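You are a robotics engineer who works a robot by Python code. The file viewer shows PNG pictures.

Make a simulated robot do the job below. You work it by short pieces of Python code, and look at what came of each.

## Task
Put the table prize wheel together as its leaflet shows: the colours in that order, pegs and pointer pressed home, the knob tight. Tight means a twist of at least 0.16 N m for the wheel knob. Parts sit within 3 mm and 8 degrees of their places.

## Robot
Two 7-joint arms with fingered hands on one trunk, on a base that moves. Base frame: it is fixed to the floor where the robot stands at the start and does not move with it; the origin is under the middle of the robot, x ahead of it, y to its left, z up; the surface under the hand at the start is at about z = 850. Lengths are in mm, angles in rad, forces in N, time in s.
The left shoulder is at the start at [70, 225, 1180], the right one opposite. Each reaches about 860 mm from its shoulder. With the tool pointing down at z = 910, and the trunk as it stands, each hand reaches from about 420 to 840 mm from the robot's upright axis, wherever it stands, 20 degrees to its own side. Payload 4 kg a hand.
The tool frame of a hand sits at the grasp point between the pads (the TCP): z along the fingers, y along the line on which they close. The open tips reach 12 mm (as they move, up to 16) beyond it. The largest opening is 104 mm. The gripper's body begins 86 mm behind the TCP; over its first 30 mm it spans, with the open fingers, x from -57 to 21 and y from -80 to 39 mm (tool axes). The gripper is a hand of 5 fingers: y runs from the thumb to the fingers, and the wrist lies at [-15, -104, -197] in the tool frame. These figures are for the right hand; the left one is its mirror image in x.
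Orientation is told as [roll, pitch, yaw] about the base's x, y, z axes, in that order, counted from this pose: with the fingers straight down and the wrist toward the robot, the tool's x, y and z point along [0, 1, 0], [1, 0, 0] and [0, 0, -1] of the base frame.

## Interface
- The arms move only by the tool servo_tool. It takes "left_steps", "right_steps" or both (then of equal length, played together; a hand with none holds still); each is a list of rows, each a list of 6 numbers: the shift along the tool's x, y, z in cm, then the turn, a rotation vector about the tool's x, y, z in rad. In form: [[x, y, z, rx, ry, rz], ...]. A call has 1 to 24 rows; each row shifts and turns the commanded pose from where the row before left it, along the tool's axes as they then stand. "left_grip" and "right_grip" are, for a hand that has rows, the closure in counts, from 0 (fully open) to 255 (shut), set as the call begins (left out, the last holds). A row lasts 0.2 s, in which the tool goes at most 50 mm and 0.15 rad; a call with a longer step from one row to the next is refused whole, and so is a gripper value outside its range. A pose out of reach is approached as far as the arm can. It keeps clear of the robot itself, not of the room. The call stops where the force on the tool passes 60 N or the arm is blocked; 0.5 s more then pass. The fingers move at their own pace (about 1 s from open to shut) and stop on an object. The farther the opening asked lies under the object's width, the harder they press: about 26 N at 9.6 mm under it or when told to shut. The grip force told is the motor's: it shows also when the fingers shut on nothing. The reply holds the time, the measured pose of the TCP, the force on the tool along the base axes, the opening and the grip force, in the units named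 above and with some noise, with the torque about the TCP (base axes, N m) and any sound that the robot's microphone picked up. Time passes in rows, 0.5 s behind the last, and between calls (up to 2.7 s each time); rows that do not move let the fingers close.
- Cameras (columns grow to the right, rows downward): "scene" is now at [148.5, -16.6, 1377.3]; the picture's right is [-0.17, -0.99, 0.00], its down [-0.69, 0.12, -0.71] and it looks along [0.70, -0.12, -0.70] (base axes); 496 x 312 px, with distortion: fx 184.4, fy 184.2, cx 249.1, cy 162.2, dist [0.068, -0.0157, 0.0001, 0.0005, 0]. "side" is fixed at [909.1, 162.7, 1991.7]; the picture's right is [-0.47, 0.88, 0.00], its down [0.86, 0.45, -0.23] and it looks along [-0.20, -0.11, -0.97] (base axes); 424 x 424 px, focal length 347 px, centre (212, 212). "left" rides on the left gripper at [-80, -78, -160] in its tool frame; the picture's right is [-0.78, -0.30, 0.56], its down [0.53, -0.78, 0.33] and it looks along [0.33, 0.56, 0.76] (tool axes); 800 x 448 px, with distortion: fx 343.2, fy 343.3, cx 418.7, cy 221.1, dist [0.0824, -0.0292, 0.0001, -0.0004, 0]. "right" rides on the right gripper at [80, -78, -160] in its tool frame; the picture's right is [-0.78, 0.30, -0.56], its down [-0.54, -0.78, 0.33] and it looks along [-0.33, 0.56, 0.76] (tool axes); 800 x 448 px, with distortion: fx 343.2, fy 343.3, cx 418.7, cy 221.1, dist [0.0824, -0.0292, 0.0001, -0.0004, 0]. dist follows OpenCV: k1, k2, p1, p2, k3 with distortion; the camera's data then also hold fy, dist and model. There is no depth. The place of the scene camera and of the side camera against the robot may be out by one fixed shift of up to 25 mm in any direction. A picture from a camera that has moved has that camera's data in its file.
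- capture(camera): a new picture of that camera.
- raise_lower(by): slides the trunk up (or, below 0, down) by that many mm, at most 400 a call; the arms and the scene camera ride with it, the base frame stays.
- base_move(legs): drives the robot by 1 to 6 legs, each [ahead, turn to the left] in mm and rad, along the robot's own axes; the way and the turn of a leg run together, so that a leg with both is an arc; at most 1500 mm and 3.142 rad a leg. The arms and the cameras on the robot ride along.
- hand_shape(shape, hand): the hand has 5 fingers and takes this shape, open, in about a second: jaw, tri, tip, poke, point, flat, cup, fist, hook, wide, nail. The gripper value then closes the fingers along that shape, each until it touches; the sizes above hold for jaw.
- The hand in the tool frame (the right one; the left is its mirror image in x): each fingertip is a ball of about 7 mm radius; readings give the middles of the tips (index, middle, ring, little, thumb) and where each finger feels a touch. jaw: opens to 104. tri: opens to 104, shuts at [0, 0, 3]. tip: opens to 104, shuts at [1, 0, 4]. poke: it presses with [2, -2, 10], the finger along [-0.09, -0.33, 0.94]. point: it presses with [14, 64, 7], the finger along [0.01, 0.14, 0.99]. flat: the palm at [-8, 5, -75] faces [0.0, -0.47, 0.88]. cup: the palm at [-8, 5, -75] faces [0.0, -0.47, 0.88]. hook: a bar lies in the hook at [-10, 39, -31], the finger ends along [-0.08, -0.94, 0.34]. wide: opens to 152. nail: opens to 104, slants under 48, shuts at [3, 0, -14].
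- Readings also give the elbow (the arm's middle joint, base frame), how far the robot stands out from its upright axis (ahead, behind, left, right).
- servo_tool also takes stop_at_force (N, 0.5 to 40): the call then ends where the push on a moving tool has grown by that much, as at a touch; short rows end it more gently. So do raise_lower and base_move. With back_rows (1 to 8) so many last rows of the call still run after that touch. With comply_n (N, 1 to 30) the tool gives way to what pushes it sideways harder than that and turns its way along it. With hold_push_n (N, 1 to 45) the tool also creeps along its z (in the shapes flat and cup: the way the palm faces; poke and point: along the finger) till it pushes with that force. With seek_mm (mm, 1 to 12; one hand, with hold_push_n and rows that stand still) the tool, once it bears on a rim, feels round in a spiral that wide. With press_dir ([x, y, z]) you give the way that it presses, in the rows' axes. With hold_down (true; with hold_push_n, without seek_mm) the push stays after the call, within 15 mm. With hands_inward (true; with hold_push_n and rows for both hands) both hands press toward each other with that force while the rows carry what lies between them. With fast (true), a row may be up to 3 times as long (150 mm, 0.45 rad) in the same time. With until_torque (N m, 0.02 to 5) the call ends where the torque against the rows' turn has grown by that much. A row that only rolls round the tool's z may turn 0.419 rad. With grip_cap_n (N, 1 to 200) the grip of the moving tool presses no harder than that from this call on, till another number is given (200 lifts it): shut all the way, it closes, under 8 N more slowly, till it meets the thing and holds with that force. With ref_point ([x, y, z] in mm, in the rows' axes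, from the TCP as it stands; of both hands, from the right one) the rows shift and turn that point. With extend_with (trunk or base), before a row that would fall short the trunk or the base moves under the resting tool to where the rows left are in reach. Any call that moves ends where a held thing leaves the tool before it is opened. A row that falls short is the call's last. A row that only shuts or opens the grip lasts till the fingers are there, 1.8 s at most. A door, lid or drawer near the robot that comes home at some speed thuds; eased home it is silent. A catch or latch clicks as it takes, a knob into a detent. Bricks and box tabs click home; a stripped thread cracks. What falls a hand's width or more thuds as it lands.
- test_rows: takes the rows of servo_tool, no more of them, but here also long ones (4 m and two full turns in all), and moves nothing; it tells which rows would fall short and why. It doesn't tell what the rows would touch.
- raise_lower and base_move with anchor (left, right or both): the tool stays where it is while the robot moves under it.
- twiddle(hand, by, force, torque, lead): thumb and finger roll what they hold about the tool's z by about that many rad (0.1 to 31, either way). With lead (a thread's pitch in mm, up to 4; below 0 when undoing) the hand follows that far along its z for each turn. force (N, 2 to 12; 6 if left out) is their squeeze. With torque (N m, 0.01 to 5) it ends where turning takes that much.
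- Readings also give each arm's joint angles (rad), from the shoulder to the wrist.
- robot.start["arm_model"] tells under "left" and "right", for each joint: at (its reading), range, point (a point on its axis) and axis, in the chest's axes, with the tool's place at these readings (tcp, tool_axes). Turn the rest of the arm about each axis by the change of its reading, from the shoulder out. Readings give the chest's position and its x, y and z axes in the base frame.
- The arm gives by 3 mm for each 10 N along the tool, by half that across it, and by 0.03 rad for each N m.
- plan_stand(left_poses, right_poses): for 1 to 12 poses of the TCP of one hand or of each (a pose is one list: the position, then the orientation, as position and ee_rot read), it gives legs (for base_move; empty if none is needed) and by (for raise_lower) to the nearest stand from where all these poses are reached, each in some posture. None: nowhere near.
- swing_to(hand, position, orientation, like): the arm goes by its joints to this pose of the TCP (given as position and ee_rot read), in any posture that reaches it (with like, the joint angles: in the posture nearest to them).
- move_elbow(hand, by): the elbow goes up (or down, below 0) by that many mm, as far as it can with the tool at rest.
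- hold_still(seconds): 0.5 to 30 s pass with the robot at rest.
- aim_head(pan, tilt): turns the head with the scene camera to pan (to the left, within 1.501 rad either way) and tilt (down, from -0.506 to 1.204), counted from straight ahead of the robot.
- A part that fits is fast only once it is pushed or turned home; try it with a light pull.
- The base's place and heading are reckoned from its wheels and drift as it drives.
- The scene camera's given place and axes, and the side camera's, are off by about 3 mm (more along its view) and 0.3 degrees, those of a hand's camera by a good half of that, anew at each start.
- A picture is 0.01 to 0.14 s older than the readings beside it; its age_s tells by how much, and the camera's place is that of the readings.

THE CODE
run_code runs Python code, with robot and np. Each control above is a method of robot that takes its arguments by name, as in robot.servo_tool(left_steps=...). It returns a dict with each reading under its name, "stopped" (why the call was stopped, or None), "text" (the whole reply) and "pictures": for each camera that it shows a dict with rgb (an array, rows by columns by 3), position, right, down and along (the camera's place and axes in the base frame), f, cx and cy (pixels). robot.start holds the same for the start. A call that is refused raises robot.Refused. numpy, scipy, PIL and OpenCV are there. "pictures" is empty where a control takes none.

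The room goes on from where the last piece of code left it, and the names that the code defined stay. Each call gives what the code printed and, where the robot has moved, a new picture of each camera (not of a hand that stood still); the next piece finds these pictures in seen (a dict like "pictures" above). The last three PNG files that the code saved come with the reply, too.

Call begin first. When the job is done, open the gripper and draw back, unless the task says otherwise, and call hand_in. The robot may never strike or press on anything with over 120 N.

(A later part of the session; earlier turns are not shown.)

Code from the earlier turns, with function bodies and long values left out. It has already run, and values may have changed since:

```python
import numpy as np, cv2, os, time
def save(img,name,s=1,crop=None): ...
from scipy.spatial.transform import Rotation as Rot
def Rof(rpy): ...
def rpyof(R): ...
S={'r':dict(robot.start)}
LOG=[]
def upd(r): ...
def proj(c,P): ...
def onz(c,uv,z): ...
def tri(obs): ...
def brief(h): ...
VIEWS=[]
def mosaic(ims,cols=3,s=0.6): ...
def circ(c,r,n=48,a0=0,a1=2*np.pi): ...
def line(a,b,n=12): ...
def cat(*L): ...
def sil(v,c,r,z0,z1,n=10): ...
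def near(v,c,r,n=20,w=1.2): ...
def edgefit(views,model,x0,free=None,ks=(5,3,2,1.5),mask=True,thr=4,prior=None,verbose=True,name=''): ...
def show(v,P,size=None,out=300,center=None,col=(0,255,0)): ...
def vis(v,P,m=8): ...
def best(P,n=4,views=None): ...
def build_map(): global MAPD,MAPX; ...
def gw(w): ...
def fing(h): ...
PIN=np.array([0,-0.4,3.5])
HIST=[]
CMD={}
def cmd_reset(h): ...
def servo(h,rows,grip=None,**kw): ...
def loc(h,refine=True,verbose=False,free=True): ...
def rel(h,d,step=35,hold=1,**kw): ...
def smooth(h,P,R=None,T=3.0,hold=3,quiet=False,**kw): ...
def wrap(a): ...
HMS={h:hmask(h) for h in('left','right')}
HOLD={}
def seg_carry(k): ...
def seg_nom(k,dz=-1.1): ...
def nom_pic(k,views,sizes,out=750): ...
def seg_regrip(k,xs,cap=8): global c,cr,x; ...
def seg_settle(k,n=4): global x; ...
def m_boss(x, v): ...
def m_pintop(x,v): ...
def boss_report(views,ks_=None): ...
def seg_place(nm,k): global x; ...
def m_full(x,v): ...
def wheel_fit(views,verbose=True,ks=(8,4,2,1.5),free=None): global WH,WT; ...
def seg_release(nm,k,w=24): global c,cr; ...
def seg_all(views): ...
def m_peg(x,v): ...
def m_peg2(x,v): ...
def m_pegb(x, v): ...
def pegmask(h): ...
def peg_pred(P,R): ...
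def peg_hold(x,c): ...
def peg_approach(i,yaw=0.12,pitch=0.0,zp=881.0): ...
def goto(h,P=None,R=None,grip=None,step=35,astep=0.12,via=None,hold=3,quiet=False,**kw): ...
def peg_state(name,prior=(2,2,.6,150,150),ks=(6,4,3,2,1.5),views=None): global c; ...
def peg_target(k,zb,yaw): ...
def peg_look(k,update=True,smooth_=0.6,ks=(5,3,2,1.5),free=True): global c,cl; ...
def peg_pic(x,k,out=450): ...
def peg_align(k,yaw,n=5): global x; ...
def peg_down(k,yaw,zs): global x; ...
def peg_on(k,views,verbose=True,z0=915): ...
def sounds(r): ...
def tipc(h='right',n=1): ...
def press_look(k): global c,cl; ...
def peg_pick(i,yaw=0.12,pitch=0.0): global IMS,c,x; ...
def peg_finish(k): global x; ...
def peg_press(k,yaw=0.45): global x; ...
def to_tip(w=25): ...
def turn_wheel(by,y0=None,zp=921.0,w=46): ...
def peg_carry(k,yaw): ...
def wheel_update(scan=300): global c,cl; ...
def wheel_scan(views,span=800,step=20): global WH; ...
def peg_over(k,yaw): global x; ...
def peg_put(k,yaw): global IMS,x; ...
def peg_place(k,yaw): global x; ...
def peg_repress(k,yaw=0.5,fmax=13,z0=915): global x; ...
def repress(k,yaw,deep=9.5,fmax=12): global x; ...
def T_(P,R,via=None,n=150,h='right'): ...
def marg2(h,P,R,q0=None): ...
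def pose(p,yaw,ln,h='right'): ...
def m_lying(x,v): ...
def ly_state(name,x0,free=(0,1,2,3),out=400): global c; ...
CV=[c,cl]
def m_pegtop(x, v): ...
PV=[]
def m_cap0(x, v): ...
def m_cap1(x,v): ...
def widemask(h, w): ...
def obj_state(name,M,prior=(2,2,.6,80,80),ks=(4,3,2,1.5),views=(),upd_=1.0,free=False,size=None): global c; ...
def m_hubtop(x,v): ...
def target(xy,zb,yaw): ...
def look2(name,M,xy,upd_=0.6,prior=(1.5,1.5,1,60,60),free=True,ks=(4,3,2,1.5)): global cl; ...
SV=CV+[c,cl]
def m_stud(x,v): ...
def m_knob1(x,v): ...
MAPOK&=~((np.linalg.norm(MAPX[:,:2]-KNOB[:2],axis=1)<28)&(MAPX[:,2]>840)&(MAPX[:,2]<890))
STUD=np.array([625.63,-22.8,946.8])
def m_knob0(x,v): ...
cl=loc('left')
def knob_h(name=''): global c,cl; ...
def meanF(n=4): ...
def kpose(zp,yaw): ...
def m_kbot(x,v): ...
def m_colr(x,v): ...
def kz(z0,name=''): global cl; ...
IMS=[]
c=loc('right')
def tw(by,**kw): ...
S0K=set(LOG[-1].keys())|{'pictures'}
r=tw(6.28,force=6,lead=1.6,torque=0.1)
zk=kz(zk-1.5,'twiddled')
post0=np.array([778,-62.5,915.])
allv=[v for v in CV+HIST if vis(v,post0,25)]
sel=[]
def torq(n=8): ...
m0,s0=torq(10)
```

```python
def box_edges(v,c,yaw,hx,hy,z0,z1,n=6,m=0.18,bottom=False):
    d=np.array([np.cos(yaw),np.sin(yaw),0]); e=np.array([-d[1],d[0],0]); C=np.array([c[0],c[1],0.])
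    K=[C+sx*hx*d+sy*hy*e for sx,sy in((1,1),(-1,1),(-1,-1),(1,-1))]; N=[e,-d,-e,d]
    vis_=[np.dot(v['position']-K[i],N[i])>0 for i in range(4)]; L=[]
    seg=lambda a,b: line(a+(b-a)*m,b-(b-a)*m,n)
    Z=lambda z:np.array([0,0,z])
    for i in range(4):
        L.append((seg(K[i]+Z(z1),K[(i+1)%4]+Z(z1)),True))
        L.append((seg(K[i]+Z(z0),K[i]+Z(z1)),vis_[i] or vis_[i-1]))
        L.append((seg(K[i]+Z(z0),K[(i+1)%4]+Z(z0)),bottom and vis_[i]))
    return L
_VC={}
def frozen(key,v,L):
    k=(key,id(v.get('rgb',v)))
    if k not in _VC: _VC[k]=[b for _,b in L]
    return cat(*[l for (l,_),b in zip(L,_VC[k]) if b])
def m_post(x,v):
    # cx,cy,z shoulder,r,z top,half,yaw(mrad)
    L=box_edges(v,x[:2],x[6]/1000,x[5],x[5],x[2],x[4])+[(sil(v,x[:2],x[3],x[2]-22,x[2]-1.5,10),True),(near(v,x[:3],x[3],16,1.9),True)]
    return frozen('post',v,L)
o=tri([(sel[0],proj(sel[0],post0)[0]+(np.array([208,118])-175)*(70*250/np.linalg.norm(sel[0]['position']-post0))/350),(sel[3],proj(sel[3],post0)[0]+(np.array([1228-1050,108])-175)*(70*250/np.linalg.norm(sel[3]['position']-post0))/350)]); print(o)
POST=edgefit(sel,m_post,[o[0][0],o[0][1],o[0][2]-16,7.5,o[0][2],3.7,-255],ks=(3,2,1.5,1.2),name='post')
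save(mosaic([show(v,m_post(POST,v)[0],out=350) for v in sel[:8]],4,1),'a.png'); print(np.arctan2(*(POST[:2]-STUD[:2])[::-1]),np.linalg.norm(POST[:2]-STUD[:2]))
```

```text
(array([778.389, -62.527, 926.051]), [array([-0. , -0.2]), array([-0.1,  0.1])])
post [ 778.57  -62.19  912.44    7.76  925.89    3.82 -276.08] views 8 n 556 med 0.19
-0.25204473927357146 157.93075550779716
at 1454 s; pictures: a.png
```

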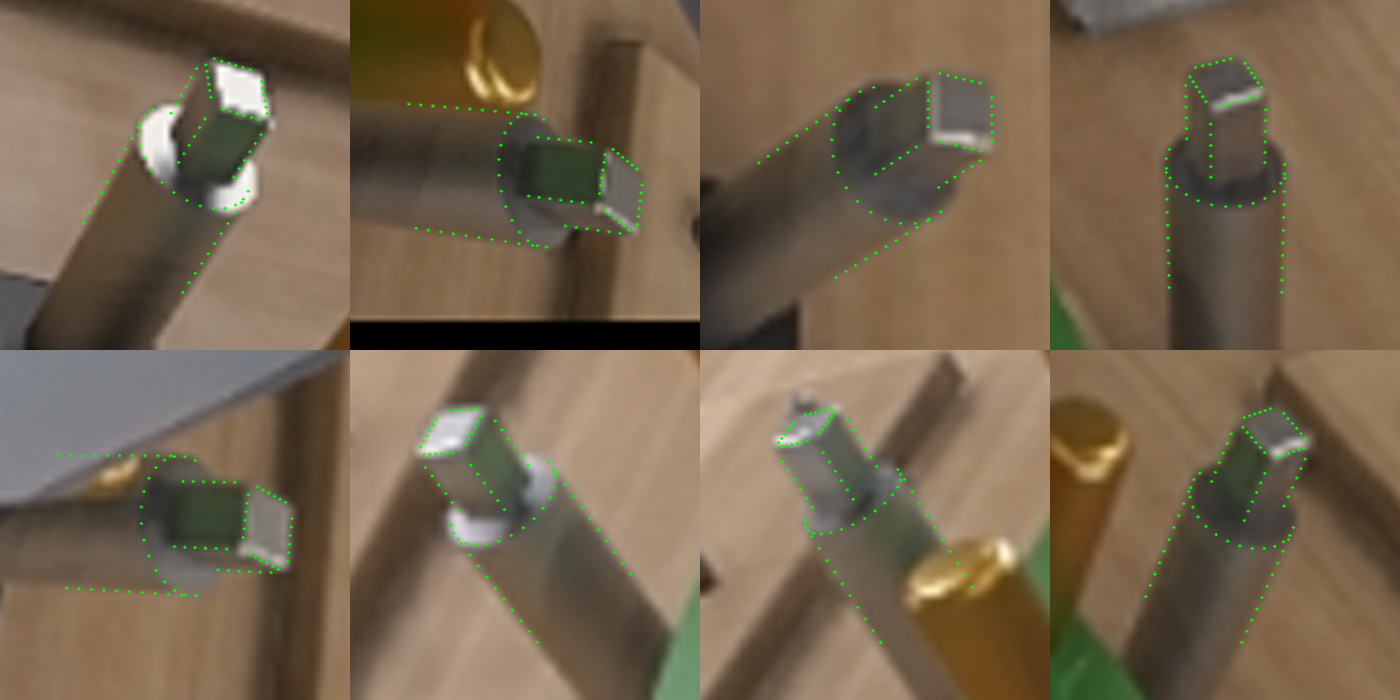

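```python
servo('right',[[0]*6]*3,gw(52)); print(fing('right')); rel('right',[0,0,30],step=8,quiet=True)
upd(robot.hand_shape(shape='tip',hand='right')); servo('right',[[0]*6]*3,gw(50)); print(fing('right'))
pinK=np.array([-0.2,-1.8,3.5]); yk=0.75; zp=945.5
goto('right',*kpose(975,yk),quiet=True); loc('right'); goto('right',*kpose(962,yk),step=6,hold=1,quiet=True); loc('right')
goto('right',*kpose(zp,yk),step=3,hold=1,quiet=True,stop_at_force=3); c=loc('right'); print((c['R'].T@(np.r_[STUD[:2],zp]-c['P'])).round(2))
servo('right',[[0]*6]*6,255,grip_cap_n=20); m,s=torq(4); print(m.round(3),brief('right'),fing('right'))
def postchk():
    global cl
    cl=loc('left'); cl['mask']=HMS['left']; _VC.clear(); p=edgefit([cl],m_post,POST,free=[0,1],ks=(4,3,2,1.5),verbose=False); return (p[:2]-POST[:2]).round(2)
print(postchk())
```

```text
tips=[[-0.3, 32.1, 4.2], [-7.9, -2.5, -46.9], [-24.7, -7.2, -55.8], [-37.0, -8.3, -61.7], [0.6, -33.2, 3.0]] touch=None
tips=[[0.1, 31.5, 4.2], [-9.0, -3.6, -47.0], [-25.0, -6.8, -54.9], [-35.8, -7.6, -61.8], [0.1, -32.7, 3.1]] touch=None
[-0.19 -1.39  2.65]
[-2.42  -0.252  0.012 -0.022  0.045  0.108] r p=[625.4 -21.3 948.6] rpy=[0.006, -0.022, 0.751] F=[-2.3 -0.3 -0.2] T=[-0.03  0.05  0.14] w=28.3 gf=19.7 stop=None tips=[[-0.4, 20.8, 3.1], [-7.3, -2.5, -58.7], [-24.9, -4.1, -66.3], [-37.1, -6.3, -70.4], [-0.7, -23.2, 3.2]] touch=[[-1.0, 18.2, 3.4], None, None, None, [0.6, -19.0, 2.4]]
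[ 0.56 -0.3 ]
at 1467 s; pictures: scene, right, side
```

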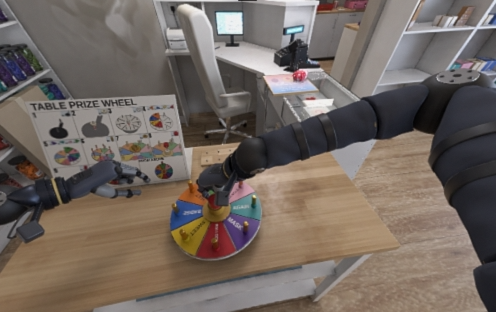

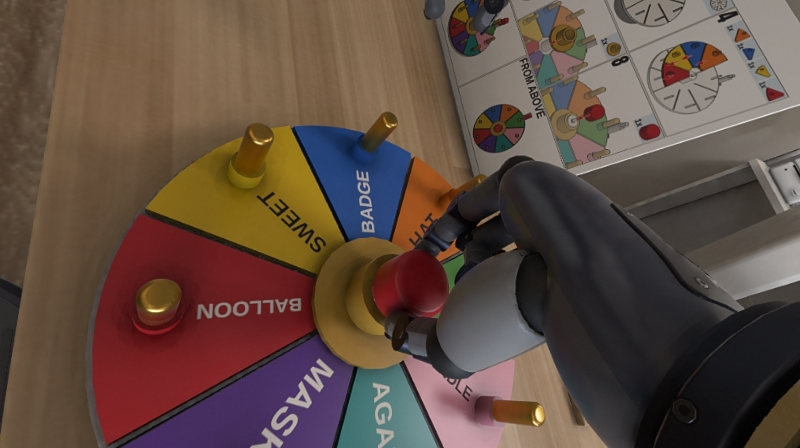

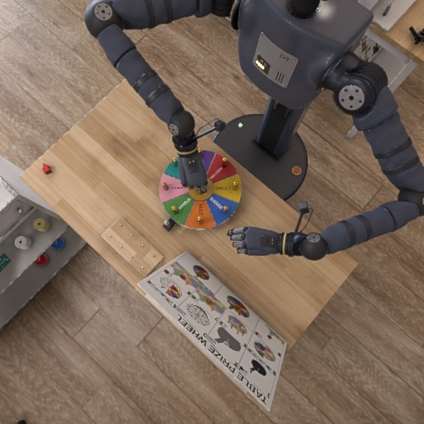

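```python
def kturn(d,dz=0):
    m=CMD['right']; Q=Rot.from_rotvec([0,0,-d]).as_matrix(); C=np.r_[STUD[:2],m['P'][2]]
    return goto('right',C+Q@(m['P']-C)+[0,0,dz],Q@m['R'],astep=0.02,hold=1,quiet=True)
tot=0
for i in range(10):
    r=kturn(0.035,-0.4 if i<3 else 0); tot+=0.035; m,s=torq(4); ft=LOG[-1]['right_fingertips']
    print(round(tot,3),m.round(3),'yaw',LOG[-1]['right_ee_rot'][2],'tips x',ft[0][0],ft[4][0],'post',postchk(),sounds(r))
    if m[5]>0.215 or np.linalg.norm(postchk())>4: break
```

```text
0.035 [-2.76   0.493 -0.115 -0.02   0.032  0.175] yaw 0.72 tips x -0.4 -0.7 post [0.51 0.27] []
0.07 [-2.905  0.44   0.068 -0.005  0.05   0.252] yaw 0.685 tips x -0.4 -0.7 post [0.36 0.51] []
at 1472 s; pictures: scene, right, side
```

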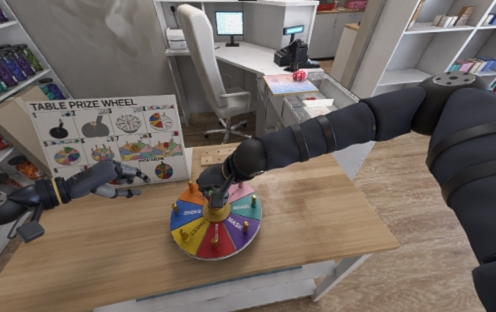

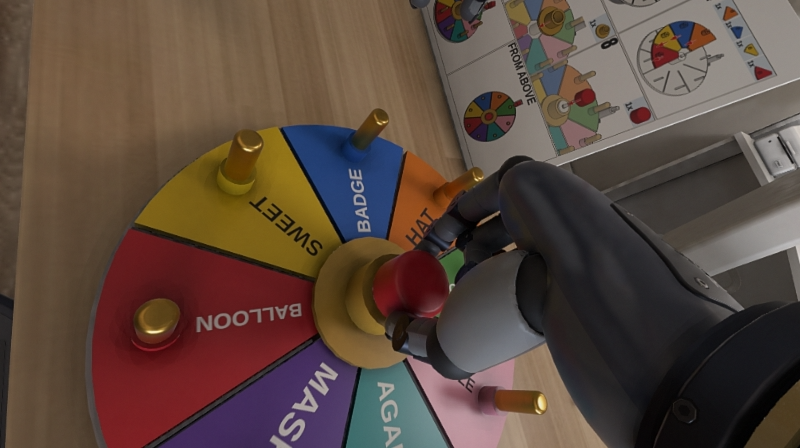

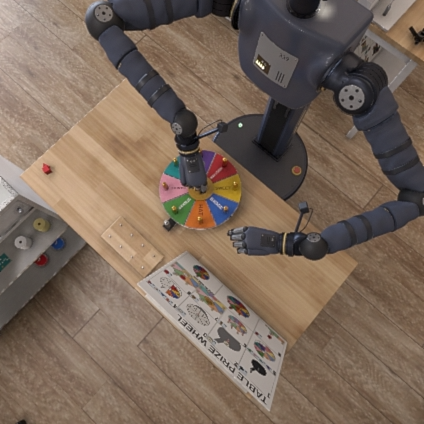

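```python
m,s=torq(12); print(m.round(3),s.round(3),sounds(LOG[-1]))
def m_sh(x,v): return near(v,[STUD[0],STUD[1],x[0]],x[1],20,1.6)
vs=[v for v in SV]
for z0 in (931.8,932.6,933.4):
    sh=edgefit(vs,m_sh,[z0,4.8],ks=(1.5,1.2),name='shoulder')
ims=[]
for v in (SV[1],SV[3],SV[5],SV[7]):
    P_=np.vstack([circ([*STUD[:2],z],4.85,24)[0] for z in (931.55,933.2)])
    ims.append(np.vstack([show(v,P_,out=350,size=30,center=[*STUD[:2],933]),show(v,P_,out=350,size=30,center=[*STUD[:2],933],col=None)]))
save(np.hstack(ims),'a.png')
```

```text
[-2.908  0.25   0.02  -0.012  0.027  0.227] [0.163 0.206 0.16  0.021 0.017 0.016] []
shoulder [930.91   4.96] views 8 n 150 med 0.34
shoulder [932.68   5.18] views 8 n 144 med 0.46
shoulder [932.7    5.13] views 8 n 145 med 0.47
at 1479 s; pictures: scene, side, a.png
```

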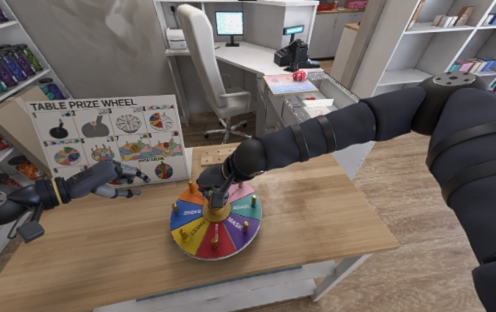

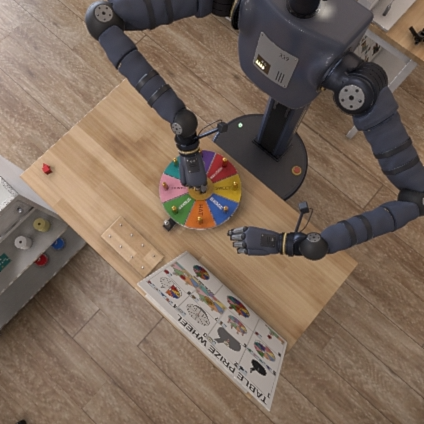

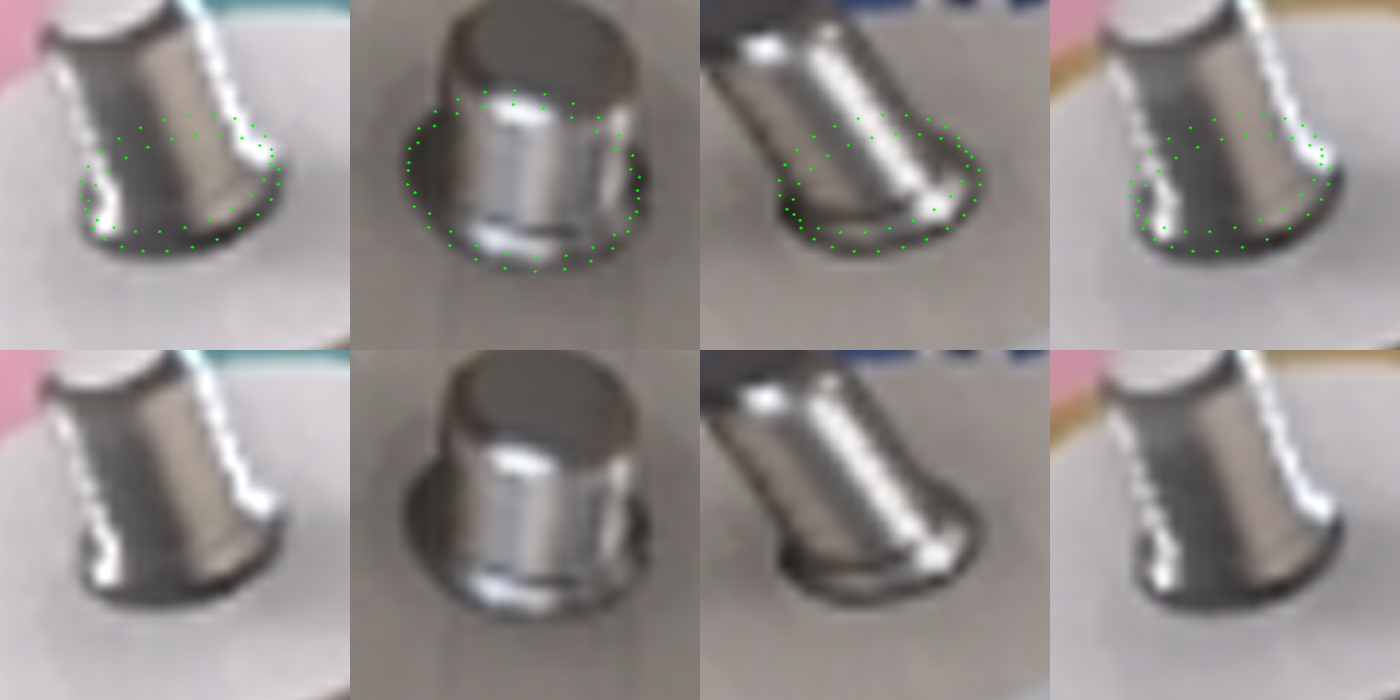

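```python
r=servo('right',[[0]*6]*4,gw(52)); print(sounds(r)); rel('right',[0,0,20],step=5,hold=0,quiet=True); rel('right',[0,0,35],step=15,quiet=True); cmd_reset('right')
IMS=[]; zk=kz(933.4,'tight'); wheel_update(); print('post',postchk())
pv=PV[2:5]; cen=np.array([800,-520,860.])
def px(i,u): return proj(pv[i],cen)[0]+(np.array(u,float)-225)*90/450
pts={'A':[(0,(260,99)),(1,(643-450,101)),(2,(1137-900,89))],'B':[(0,(355,185)),(1,(786-450,122)),(2,(1241-900,165))],'C':[(0,(303,290)),(1,(784-450,266)),(2,(1154-900,244))],'D':[(0,(201,203)),(1,(636-450,251)),(2,(1045-900,165))],
     'Db':[(0,(117,247)),(1,(560-450,308)),(2,(1029-900,254))],'tip':[(1,(887-450,250)),(2,(1302-900,356))],'w1':[(1,(736-450,306)),(2,(1119-900,326))]}
for k,o in pts.items():
    p,e=tri([(pv[i],px(i,u)) for i,u in o]); print(k,p.round(1),np.abs(e).max())
print(onz(pv[2],px(2,(1236-900,214)),857.5))
```

```text
[]
tight knob bottom 933.6 cap 899.64 rel 933.36
   wheel [ 626.23  -22.48  894.61 5981.11   -2.55   -0.48]
   colour score 0.063 moved 1
post [0.38 0.61]
A [ 814.5 -516.6  873.8] 0.7
B [ 804.9 -533.8  873.8] 0.9
C [ 787.8 -524.   874.2] 1.2
D [ 797.1 -507.   874. ] 0.8
Db [ 797.6 -507.1  849.8] 1.0
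tip [ 785.1 -549.2  858.1] 0.7
w1 [ 786.2 -523.6  856.5] 1.9
[[ 808.194 -535.967  857.5  ]]
at 1483 s; pictures: scene, right, side
```

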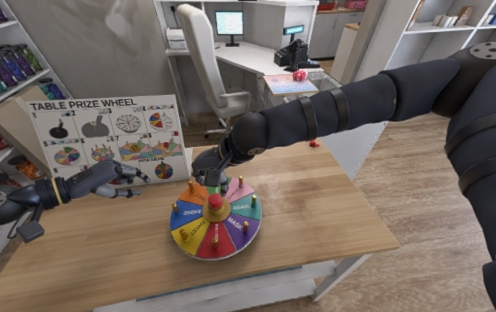

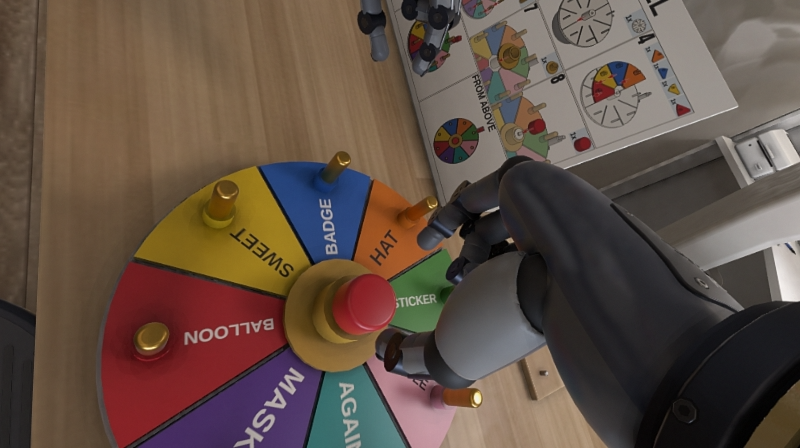

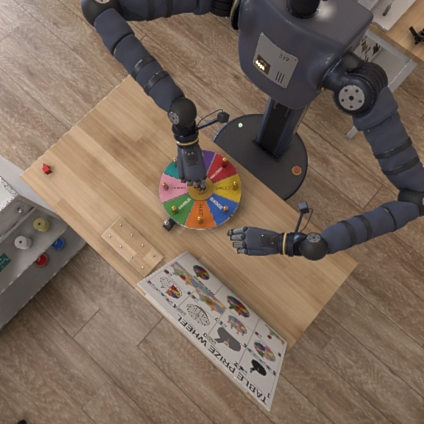

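```python
def m_ptr0(x,v):
    # bottom centre(3), heading of arrow(mrad), half, H, tip, wing half, t, wing x
    a=x[3]/1000; hs,H,Lt,W,t,wx=x[4:10]; d=np.array([np.cos(a),np.sin(a),0]); e=np.array([-d[1],d[0],0]); C=np.array(x[:3]); Z=np.array([0,0,1.])
    L=box_edges(v,C,a,hs,hs,C[2],C[2]+H,n=8,m=0.15,bottom=True)
    # front face edges are partly covered by the arrow: use upper parts only
    tip=C+d*Lt; out=[]
    for i,(l,b) in enumerate(L):
        k,kind=divmod(i,3)
        if kind==2 and k==3: b=False
        if kind==1 and k in(0,3): l=line(l[0][0]*[1,1,0]+Z*(C[2]+t+3),l[0][-1],8)
        out.append((l,b))
    cam=v['position']
    def hidden(P):
        # does the ray to the camera cross the block?
        s=np.linspace(0.004,0.25,60)[:,None]; Q=P+(cam-P)*s-C
        return bool(((np.abs(Q@d)<hs+.7)&(np.abs(Q@e)<hs+.7)&(Q[:,2]<H+.7)).any())
    for s in(1,-1):
        w=C+d*wx+e*s*W; n=np.cross(tip-w,Z)*(-s)
        for f0,f1 in((0.08,0.36),(0.38,0.64),(0.66,0.92)):
            a_,b_=w+(tip-w)*f0,w+(tip-w)*f1
            out.append((line(a_+Z*t,b_+Z*t,4),not(hidden(a_+Z*t) or hidden(b_+Z*t))))
            out.append((line(a_,b_,4),np.dot(cam-w,n)>0 and not(hidden(a_) or hidden(b_))))
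    return frozen('ptr',v,out)
_VC.clear(); pv2=pv+best(cen,3,VIEWS[10:20])
PT=edgefit(pv2,m_ptr0,[801.1,-520.3,850.7,-2077,9.85,23.3,33,12.5,7,10],free=[0,1,3,4,5,6,7,8],ks=(3,2,1.5,1.2),name='pointer')
save(mosaic([show(v,m_ptr0(PT,v)[0],out=400) for v in pv2],3,1),'a.png')
y1=PT[3]/1000+np.pi/2; CH=np.array(S['r']['chest position'])
for pt in (0,-0.05,-0.1,-0.15):
    R=Rof([0,pt,y1]); P=np.r_[PT[:2],864]-R@PIN; print(pt,T_(P,R,via=[(np.array([720,-300,1000.]),Rof([0,0,0])),(P+[0,0,60],R)]))
for yw in (-1.82,1.32):
    R=Rof([0,-0.05,yw]); P=np.r_[POST[:2],926]-R@PIN; print(yw,T_(P,R,via=[(P+[0,0,60],Rof([0,0,yw/2])),(P+[0,0,60],R)]),marg2('right',P,R))
for sp in ([640,-310],[700,-330],[600,-380]):
  for yw in (-1.5,-1.3,1.6,1.85):
    R=Rof([0,-0.05,yw]); P=np.r_[sp,864]-R@PIN; print(sp,yw,T_(P,R,via=[(P+[0,0,120],Rof([0,0,yw/2])),(P+[0,0,60],R)],n=90),marg2('right',P,R))
```

```text
pointer [  801.33  -520.29   850.7  -2089.6      9.82    23.78    33.57    14.17     8.19    10.  ] views 6 n 485 med 0.22
0 ok
-0.05 ok
-0.1 ok
-0.15 ok
-1.82 right hand would fall short: row 2, 3 (row 2: the arm would meet the robot's body; short by 1.0 mm and 0.157 rad; no clear posture reaches the last po (np.float64(19.35), 0.05, array([ 1.41, -0.35, -1.57,  0.5 ,  0.97, -1.95,  2.36]))
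1.32 ok (np.float64(0.01), 0.62, array([ 1.38,  0.22, -1.49,  0.96,  1.97, -1.06, -1.  ]))
[640, -310] -1.5 ok (np.float64(0.0), 0.4, array([ 1.6 ,  0.54, -2.1 ,  1.68,  1.09, -1.61,  2.5 ]))
[640, -310] -1.3 ok (np.float64(0.0), 0.44, array([ 1.58,  0.61, -2.06,  1.77,  0.94, -1.57,  2.36]))
[640, -310] 1.6 ok (np.float64(0.03), 0.67, array([ 1.29,  0.79, -1.58,  1.17,  2.19, -1.29, -1.66]))
[640, -310] 1.85 ok (np.float64(0.03), 0.54, array([ 1.32,  0.7 , -1.61,  1.04,  2.19, -1.47, -1.87]))
[700, -330] -1.5 ok (np.float64(0.01), 0.44, array([ 1.54,  0.47, -2.01,  1.4 ,  1.07, -1.57,  2.31]))
[700, -330] -1.3 ok (np.float64(0.01), 0.52, array([ 1.55,  0.53, -2.02,  1.5 ,  0.97, -1.48,  2.2 ]))
[700, -330] 1.6 ok (np.float64(0.01), 0.48, array([ 1.23,  0.54, -1.3 ,  0.69,  2.  , -1.53, -1.78]))
[700, -330] 1.85 ok (np.float64(0.02), 0.27, array([ 1.28,  0.36, -1.31,  0.38,  1.93, -1.73, -2.1 ]))
[600, -380] -1.5 ok (np.float64(0.0), 0.42, array([ 1.6 ,  0.78, -2.09,  1.8 ,  0.97, -1.58,  2.42]))
[600, -380] -1.3 ok (np.float64(0.0), 0.48, array([ 1.57,  0.85, -2.06,  1.88,  0.83, -1.52,  2.27]))
[600, -380] 1.6 ok (np.float64(0.02), 0.62, array([ 1.25,  0.93, -1.53,  1.15,  2.19, -1.39, -1.78]))
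[600, -380] 1.85 ok (np.float64(0.02), 0.45, array([ 1.29,  0.84, -1.56,  1.04,  2.16, -1.55, -1.98]))
at 1483 s; pictures: scene, side, a.png
```

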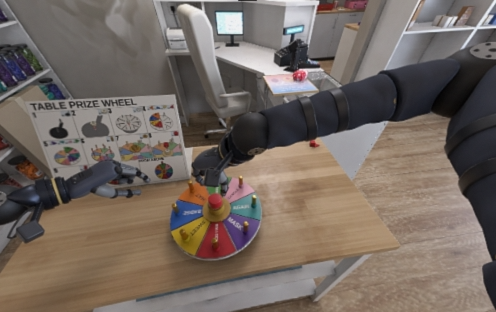

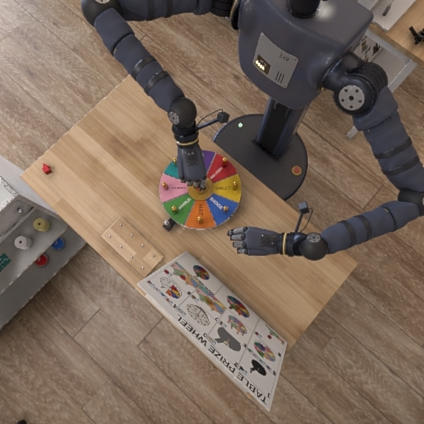

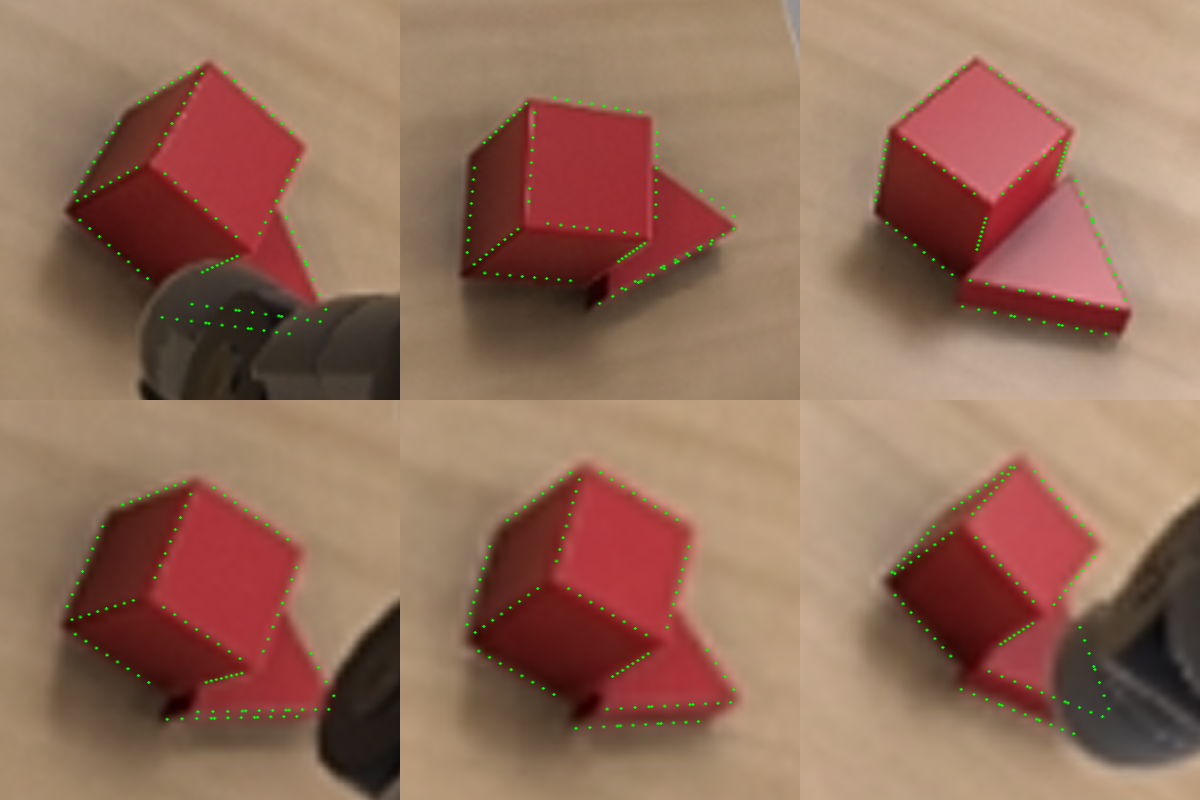

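```python
def ptr_R(x): return Rot.from_rotvec([x[3]/1000,x[4]/1000,0]).as_matrix()
def MPTR(x,v):
    # x: bottom centre, tilt x,y (mrad), heading (mrad)
    Rt=ptr_R(x); vv={'position':Rt.T@(v['position']-x[:3]),'rgb':v['rgb']}
    P,T=m_ptr0(np.r_[0,0,0,x[5],PT[4:]],vv); return P@Rt.T+x[:3],T@Rt.T
def ptr_fit(views,x0,**kw):
    _VC.clear(); return edgefit(views,MPTR,x0,verbose=False,**kw)
pinP=np.array([0,-1.0,3.5])
def ptr_approach(x,side,zp=865.2,via=None,pitch=-0.04):
    global c
    h='right'; R=Rof([0,pitch,wrap(x[5]/1000+side*np.pi/2)]); P=np.r_[x[:2],zp]-R@pinP
    goto(h,P+[0,0,45],R,grip=gw(34),via=(via or [])+[(P+[0,0,80],R)],quiet=True); c=loc(h); c['mask']=widemask(h,34); v1=c
    x=ptr_fit([c],x,free=[0,1,5],ks=(5,3,2,1.5)); print(x.round(1)); R=Rof([0,pitch,wrap(x[5]/1000+side*np.pi/2)]); P=np.r_[x[:2],zp]-R@pinP
    goto(h,P+[0,0,25],R,step=10,hold=1,quiet=True); loc(h)
    r=goto(h,P,R,step=4,stop_at_force=2.5,hold=1,quiet=True)
    for j in range(3):
        c=loc(h); c['mask']=widemask(h,34)
        x=ptr_fit([c],x,free=[0,1,5],ks=(3,2,1.5)); off=c['R'].T@(np.r_[x[:2],zp]-c['P'])-pinP; print(x.round(1),off.round(2),'dyaw',round(wrap(x[5]/1000+side*np.pi/2-rpyof(c['R'])[2]),3))
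        if (abs(off[0])<0.7 and abs(off[1])<1.0) or j==2: break
        goto(h,CMD[h]['P']+c['R']@(off*[.8,.8,.5]),R,hold=1,quiet=True)
    print(brief(h),fing(h)); save(np.hstack([show(v,MPTR(x,v)[0],out=450) for v in (v1,c)]),'a.png'); return x
xp=ptr_approach(np.r_[PT[:3],0,0,PT[3]],1,via=[(np.array([720,-300,1000.]),Rof([0,0,0]))])
```

```text
[  802.   -520.9   850.7     0.      0.  -2094.2]
[  800.3  -520.2   850.7     0.      0.  -2083.3] [-0.36 -0.03 -0.22] dyaw 0.012
r p=[ 801.4 -519.7  869.2] rpy=[0.004, -0.048, -0.526] F=[ 0.9 -0.4 -0.4] T=[-0.02  0.02 -0.01] w=33.0 gf=0.1 stop=None tips=[[1.3, 24.7, 4.1], [-9.1, -3.5, -47.2], [-24.9, -7.2, -54.9], [-36.3, -7.5, -62.3], [0.1, -25.0, 2.5]] touch=None
at 1490 s; pictures: scene, right, side, a.png
```

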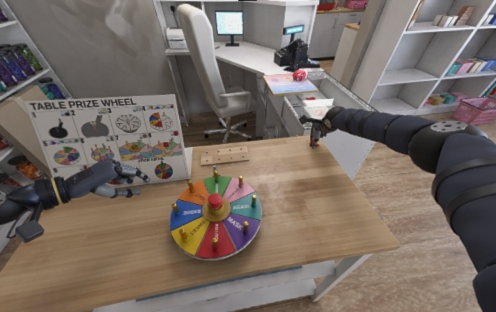

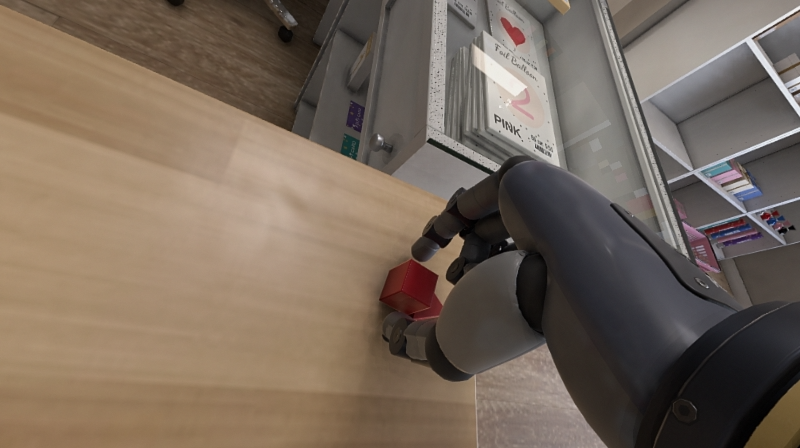

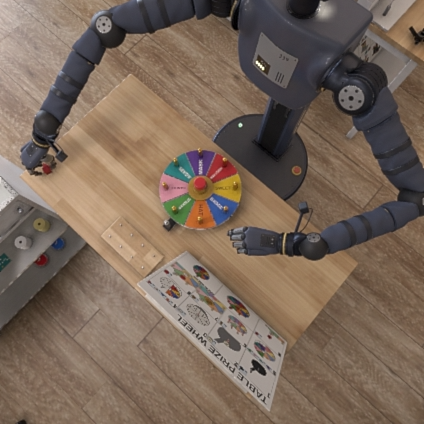

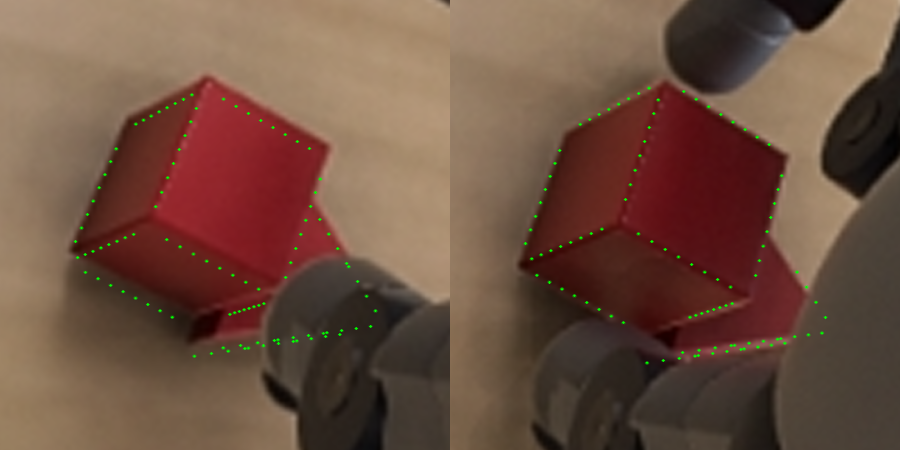

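```python
def ptr_hold(x,c):
    HOLD['p']=c['R'].T@(x[:3]-c['P']); HOLD['R']=c['R'].T@ptr_R(x)@Rot.from_rotvec([0,0,x[5]/1000]).as_matrix(); HOLD['ax']=HOLD['R'][:,2]
def ptr_pred(P,R):
    M=R@HOLD['R']; z=M[:,2]; t=np.array([-z[1],z[0]])*1000; M0=Rot.from_rotvec([*(t/1000),0]).as_matrix().T@M
    return np.r_[P+R@HOLD['p'],t,np.arctan2(M0[1,0],M0[0,0])*1000]
def ptr_state(name,prior=(2,2,.3,60,60,60),views=(),g=1.0,free=False,ks=(3,2,1.5)):
    global c
    c=loc('right',free=free); c['mask']=widemask('right',0); x0=ptr_pred(c['P'],c['R']); x=ptr_fit([c]+list(views),x0,prior=prior,ks=ks)
    if g: ptr_hold(x0+g*(x-x0),c)
    r=LOG[-1]; print(name,x.round(1),'in tool',(c['R'].T@(x[:3]-c['P'])).round(2),'ax',HOLD['ax'].round(3),'fw',HOLD['R'][:,0].round(3),'F',r.get('right_mean force',r['right_wrist_force']),'gf',r['right_grip_force'],'touch',(r.get('right_touch') or [0]*5)[::4])
    for v in [c]+list(views): IMS.append(show(v,MPTR(x,v)[0],out=350))
    return x
ptr_hold(xp,c); IMS=[]
servo('right',[[0]*6]*6,255,grip_cap_n=7); x=ptr_state('gripped',prior=(2,2,.2,10,10,60))
rel('right',[0,0,6],step=2,hold=3,quiet=True); x=ptr_state('up')
save(np.hstack(IMS),'a.png')
MAPOK&=~((np.linalg.norm(MAPX[:,:2]-[796,-528],axis=1)<36)&(MAPX[:,2]>840)&(MAPX[:,2]<890))
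```

```text
gripped [  799.8  -520.    850.6    -1.5   -12.  -2095.4] in tool [-0.34 -2.42 17.73] ax [-0.002  0.035 -0.999] fw [-1.     0.     0.002] F [-0.13, -0.04, -0.03] gf 7.5 touch [[-0.8, 8.0, 4.6], [0.6, -11.0, 3.0]]
up [  802.1  -520.4   856.2   -14.6   -11.6 -2091.7] in tool [-0.57 -2.16 17.72] ax [ 0.009  0.028 -1.   ] fw [-1.     0.005 -0.009] F [0.12, -0.02, 0.2] gf 6.7 touch [[-0.6, 8.2, 4.6], [0.5, -11.1, 3.2]]
at 1493 s; pictures: scene, right, side, a.png
```

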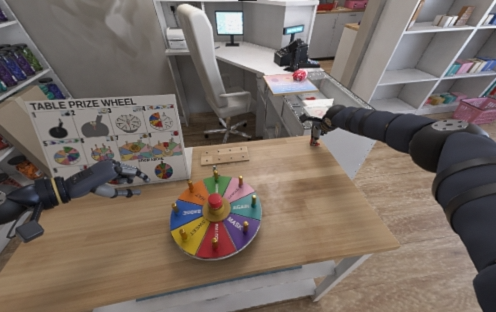

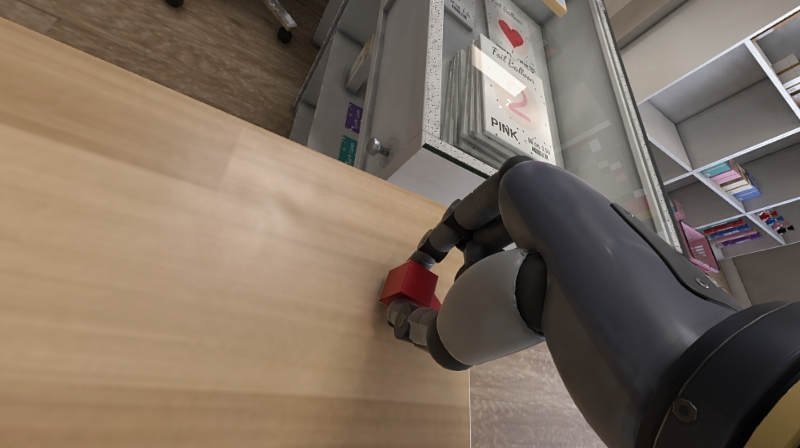

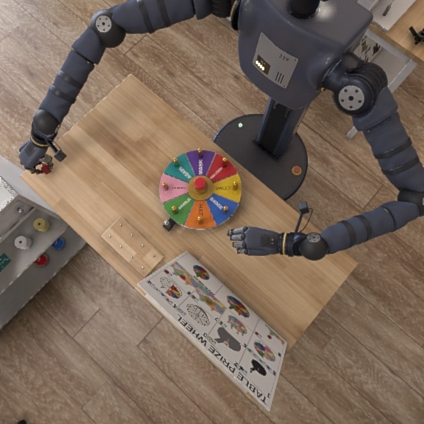

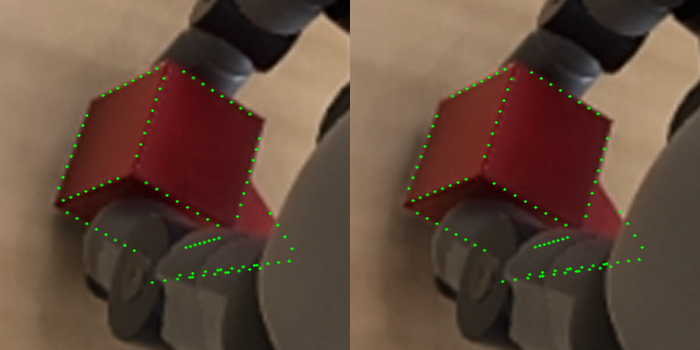

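```python
def ptr_target(xy,zb,hd):
    R=Rot.from_rotvec([0,0,hd]).as_matrix()@HOLD['R'].T; return np.r_[xy[:2],zb]-R@HOLD['p'],R
spot=np.array([640,-325.]); hd=-3.02
print(T_(*ptr_target(spot,851,hd),via=[ptr_target([740,-440],862,-2.3)]))
smooth('right',*ptr_target([740,-440],862,-2.3),T=1.6,hold=0,quiet=True); smooth('right',*ptr_target(spot,860,hd),T=2.6,quiet=True)
IMS=[]; x=ptr_state('over',free=True)
goto('right',*ptr_target(spot,854,hd),step=2,hold=1,quiet=True,stop_at_force=3); loc('right')
r=goto('right',*ptr_target(spot,848.5,hd),step=0.6,hold=2,stop_at_force=2.0); x=ptr_state('down',g=0)
servo('right',[[0]*6]*3,gw(36)); rel('right',[0,0,20],step=5,hold=0,quiet=True); rel('right',[0,0,25],step=12,quiet=True)
c=loc('right'); c['mask']=widemask('right',36); xp=ptr_fit([c],np.r_[x[:2],850.7,0,0,x[5]],free=[0,1,5],ks=(4,3,2,1.5)); print(xp.round(1)); IMS.append(show(c,MPTR(xp,c)[0],out=350)); PV1=c
save(np.hstack(IMS),'a.png')
```

```text
ok
over [  640.4  -324.6   860.4    17.9    -5.4 -3018.8] in tool [-0.4  -2.4  17.65] ax [-0.002  0.046 -0.999] fw [-1.     0.007  0.003] F [0.33, 0.1, 0.11] gf 7.1 touch [[-0.7, 7.7, 3.6], [0.0, -10.8, 3.5]]
r p=[ 641.3 -324.4  867.7] rpy=[-0.004, -0.044, -1.456] F=[0.  0.7 0.7] T=[-0.02 -0.01  0.  ] w=16.2 gf=6.6 stop=stopped in row 8 (right hand): the force on the tool changed by as much as was asked; the commanded pose now lies on the row's line, as far along as the tool got
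down [  641.1  -322.4   849.8    17.6   -10.  -3012.6] in tool [-0.2  -2.42 17.6 ] ax [-0.002  0.046 -0.999] fw [-1.     0.007  0.003] F [0.0, 0.7, 0.7] gf 6.6 touch [[0.5, 8.9, 4.3], [0.5, -11.1, 3.0]]
[  641.   -323.3   850.7     0.      0.  -3030.4]
at 1506 s; pictures: scene, right, side, a.png
```

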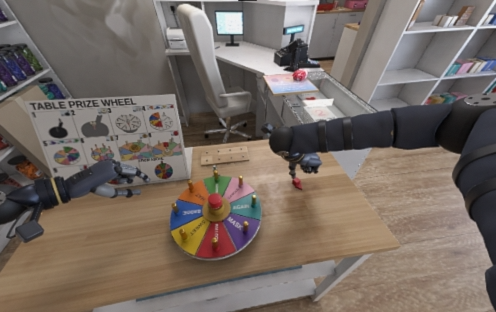

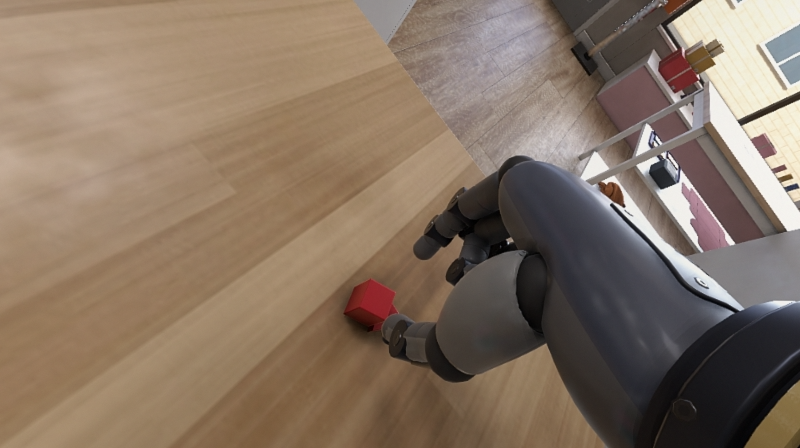

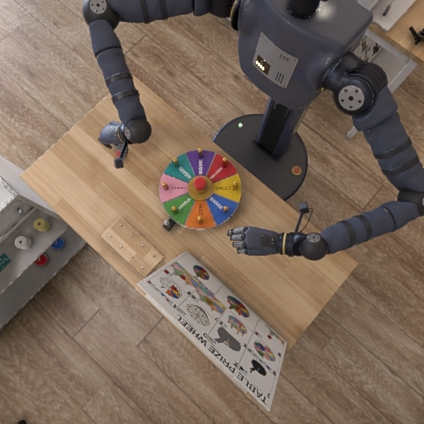

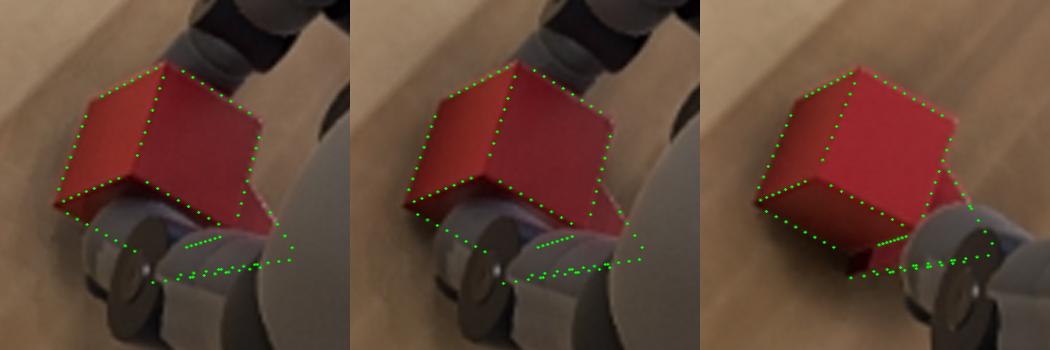

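```python
PW=[PV1]
for yw in (-0.6,0.3,1.0,1.65):
    R=Rof([0,0,yw]); goto('right',np.r_[xp[:2],905]-R@np.array([12,0,0]),R,quiet=True); v=loc('right'); v['mask']=widemask('right',36); PW.append(v); print(v['nin'],end=' ')
_VC.clear(); PT2=edgefit(PW,m_ptr0,np.r_[xp[:3],xp[5],PT[4:]],free=[0,1,3,4,5,6,7,8],ks=(4,3,2,1.5,1.2),name='pointer')
save(mosaic([show(v,m_ptr0(PT2,v)[0],out=330) for v in PW],5,0.85),'b.png')
PT[4:]=(PT[4:]+2*PT2[4:])/3
xp=ptr_approach(np.r_[PT2[:3],0,0,PT2[3]],-1)
```

```text
15 26 16 2 pointer [  640.99  -324.07   850.7  -2997.59     9.85    24.06    33.7     13.81     7.45    10.  ] views 5 n 461 med 0.24
[  641.5  -324.7   850.7     0.      0.  -3001.5]
[  640.7  -324.8   850.7     0.      0.  -2988.7] [0.38 0.5  0.21] dyaw 0.012
r p=[ 640.4 -323.7  869.3] rpy=[-0.003, -0.04, 1.712] F=[-0.1 -0.4  0.1] T=[ 0.03 -0.03  0.  ] w=34.2 gf=0.1 stop=None tips=[[-0.1, 24.5, 4.6], [-9.3, -3.8, -46.4], [-24.9, -6.7, -54.8], [-35.8, -7.7, -61.7], [-0.3, -24.8, 3.2]] touch=None
at 1519 s; pictures: scene, right, side, b.png, a.png
```

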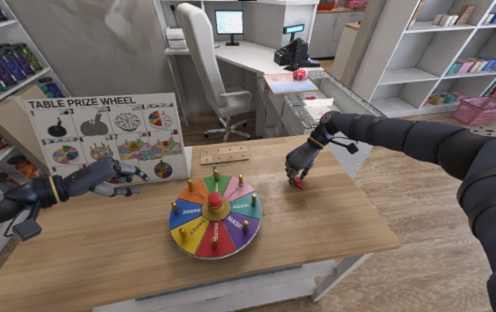

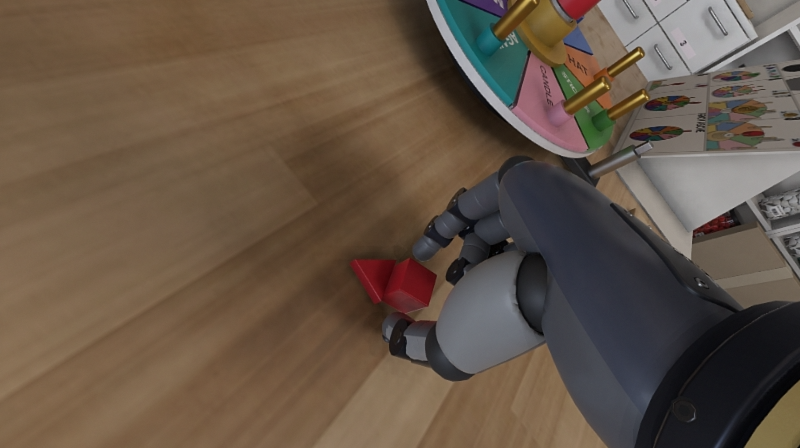

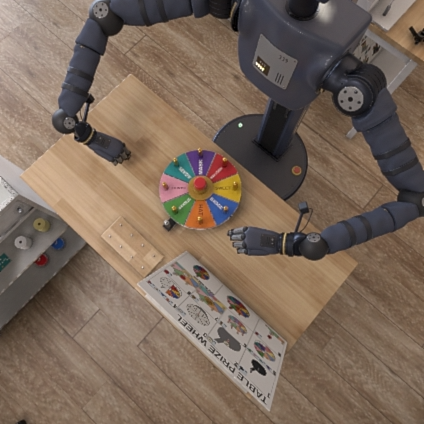

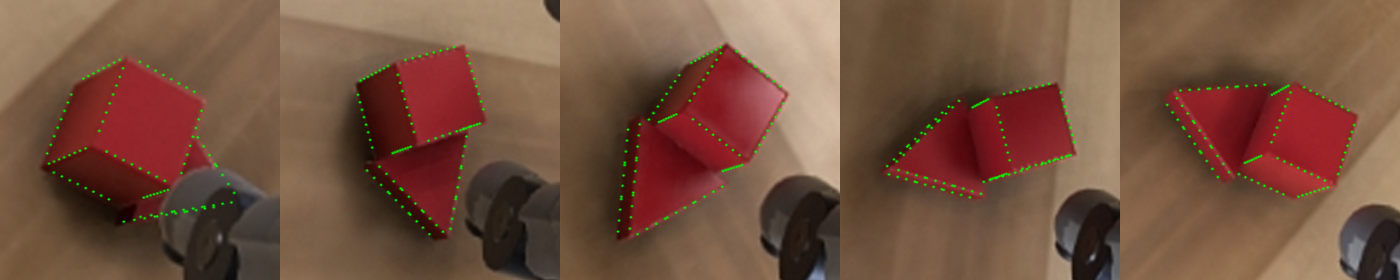

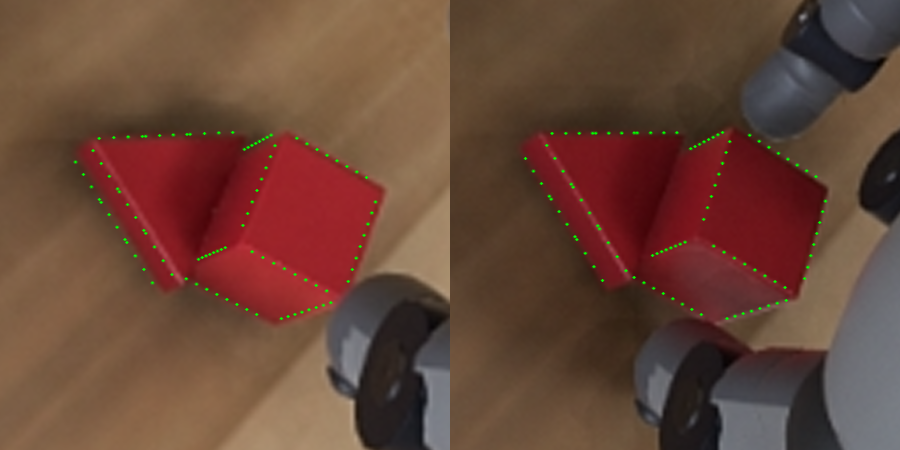

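```python
ptr_hold(xp,c); IMS=[]
servo('right',[[0]*6]*6,255,grip_cap_n=8); x=ptr_state('gripped',prior=(2,2,.2,10,10,60))
rel('right',[0,0,6],step=2,hold=3,quiet=True); x=ptr_state('up')
save(np.hstack(IMS),'a.png')
cl=loc('left'); print(cl['position'],cl['along'],cl['right'],cl['down'])
for p in ([640,60,1120],[680,60,1150],[700,100,1150],[720,40,1180],[660,80,1180]):
    print(p,proj(cl,p).round(0),T_(*ptr_target(p,p[2],2.9),via=[ptr_target([640,-300],1000,3.1)],n=100))
```

```text
gripped [  641.3  -326.4   848.9   -29.3    19.9 -2992.7] in tool [ 0.09 -2.65 19.97] ax [-0.027  0.065 -0.998] fw [ 1.    -0.006 -0.027] F [0.03, -0.05, 0.18] gf 7.8 touch [[1.4, 8.3, 4.1], [0.8, -12.2, 3.2]]
up [  641.9  -327.6   854.8     2.1     2.8 -3009. ] in tool [-0.2  -2.63 19.96] ax [-0.005  0.037 -0.999] fw [ 1.     0.009 -0.005] F [-0.09, 0.15, -0.15] gf 8.2 touch [[0.7, 8.1, 4.1], [0.2, -12.0, 3.4]]
[ 604.523  268.197 1078.366] [ 0.603 -0.725 -0.333] [-0.744 -0.361 -0.561] [ 0.286  0.587 -0.757]
[640, 60, 1120] [[ 476. -105.]] ok
[680, 60, 1150] [[ 375. -102.]] ok
[700, 100, 1150] [[302. -69.]] ok
[720, 40, 1180] [[310. -97.]] ok
[660, 80, 1180] [[ 338. -236.]] ok
at 1522 s; pictures: scene, right, side, a.png
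```

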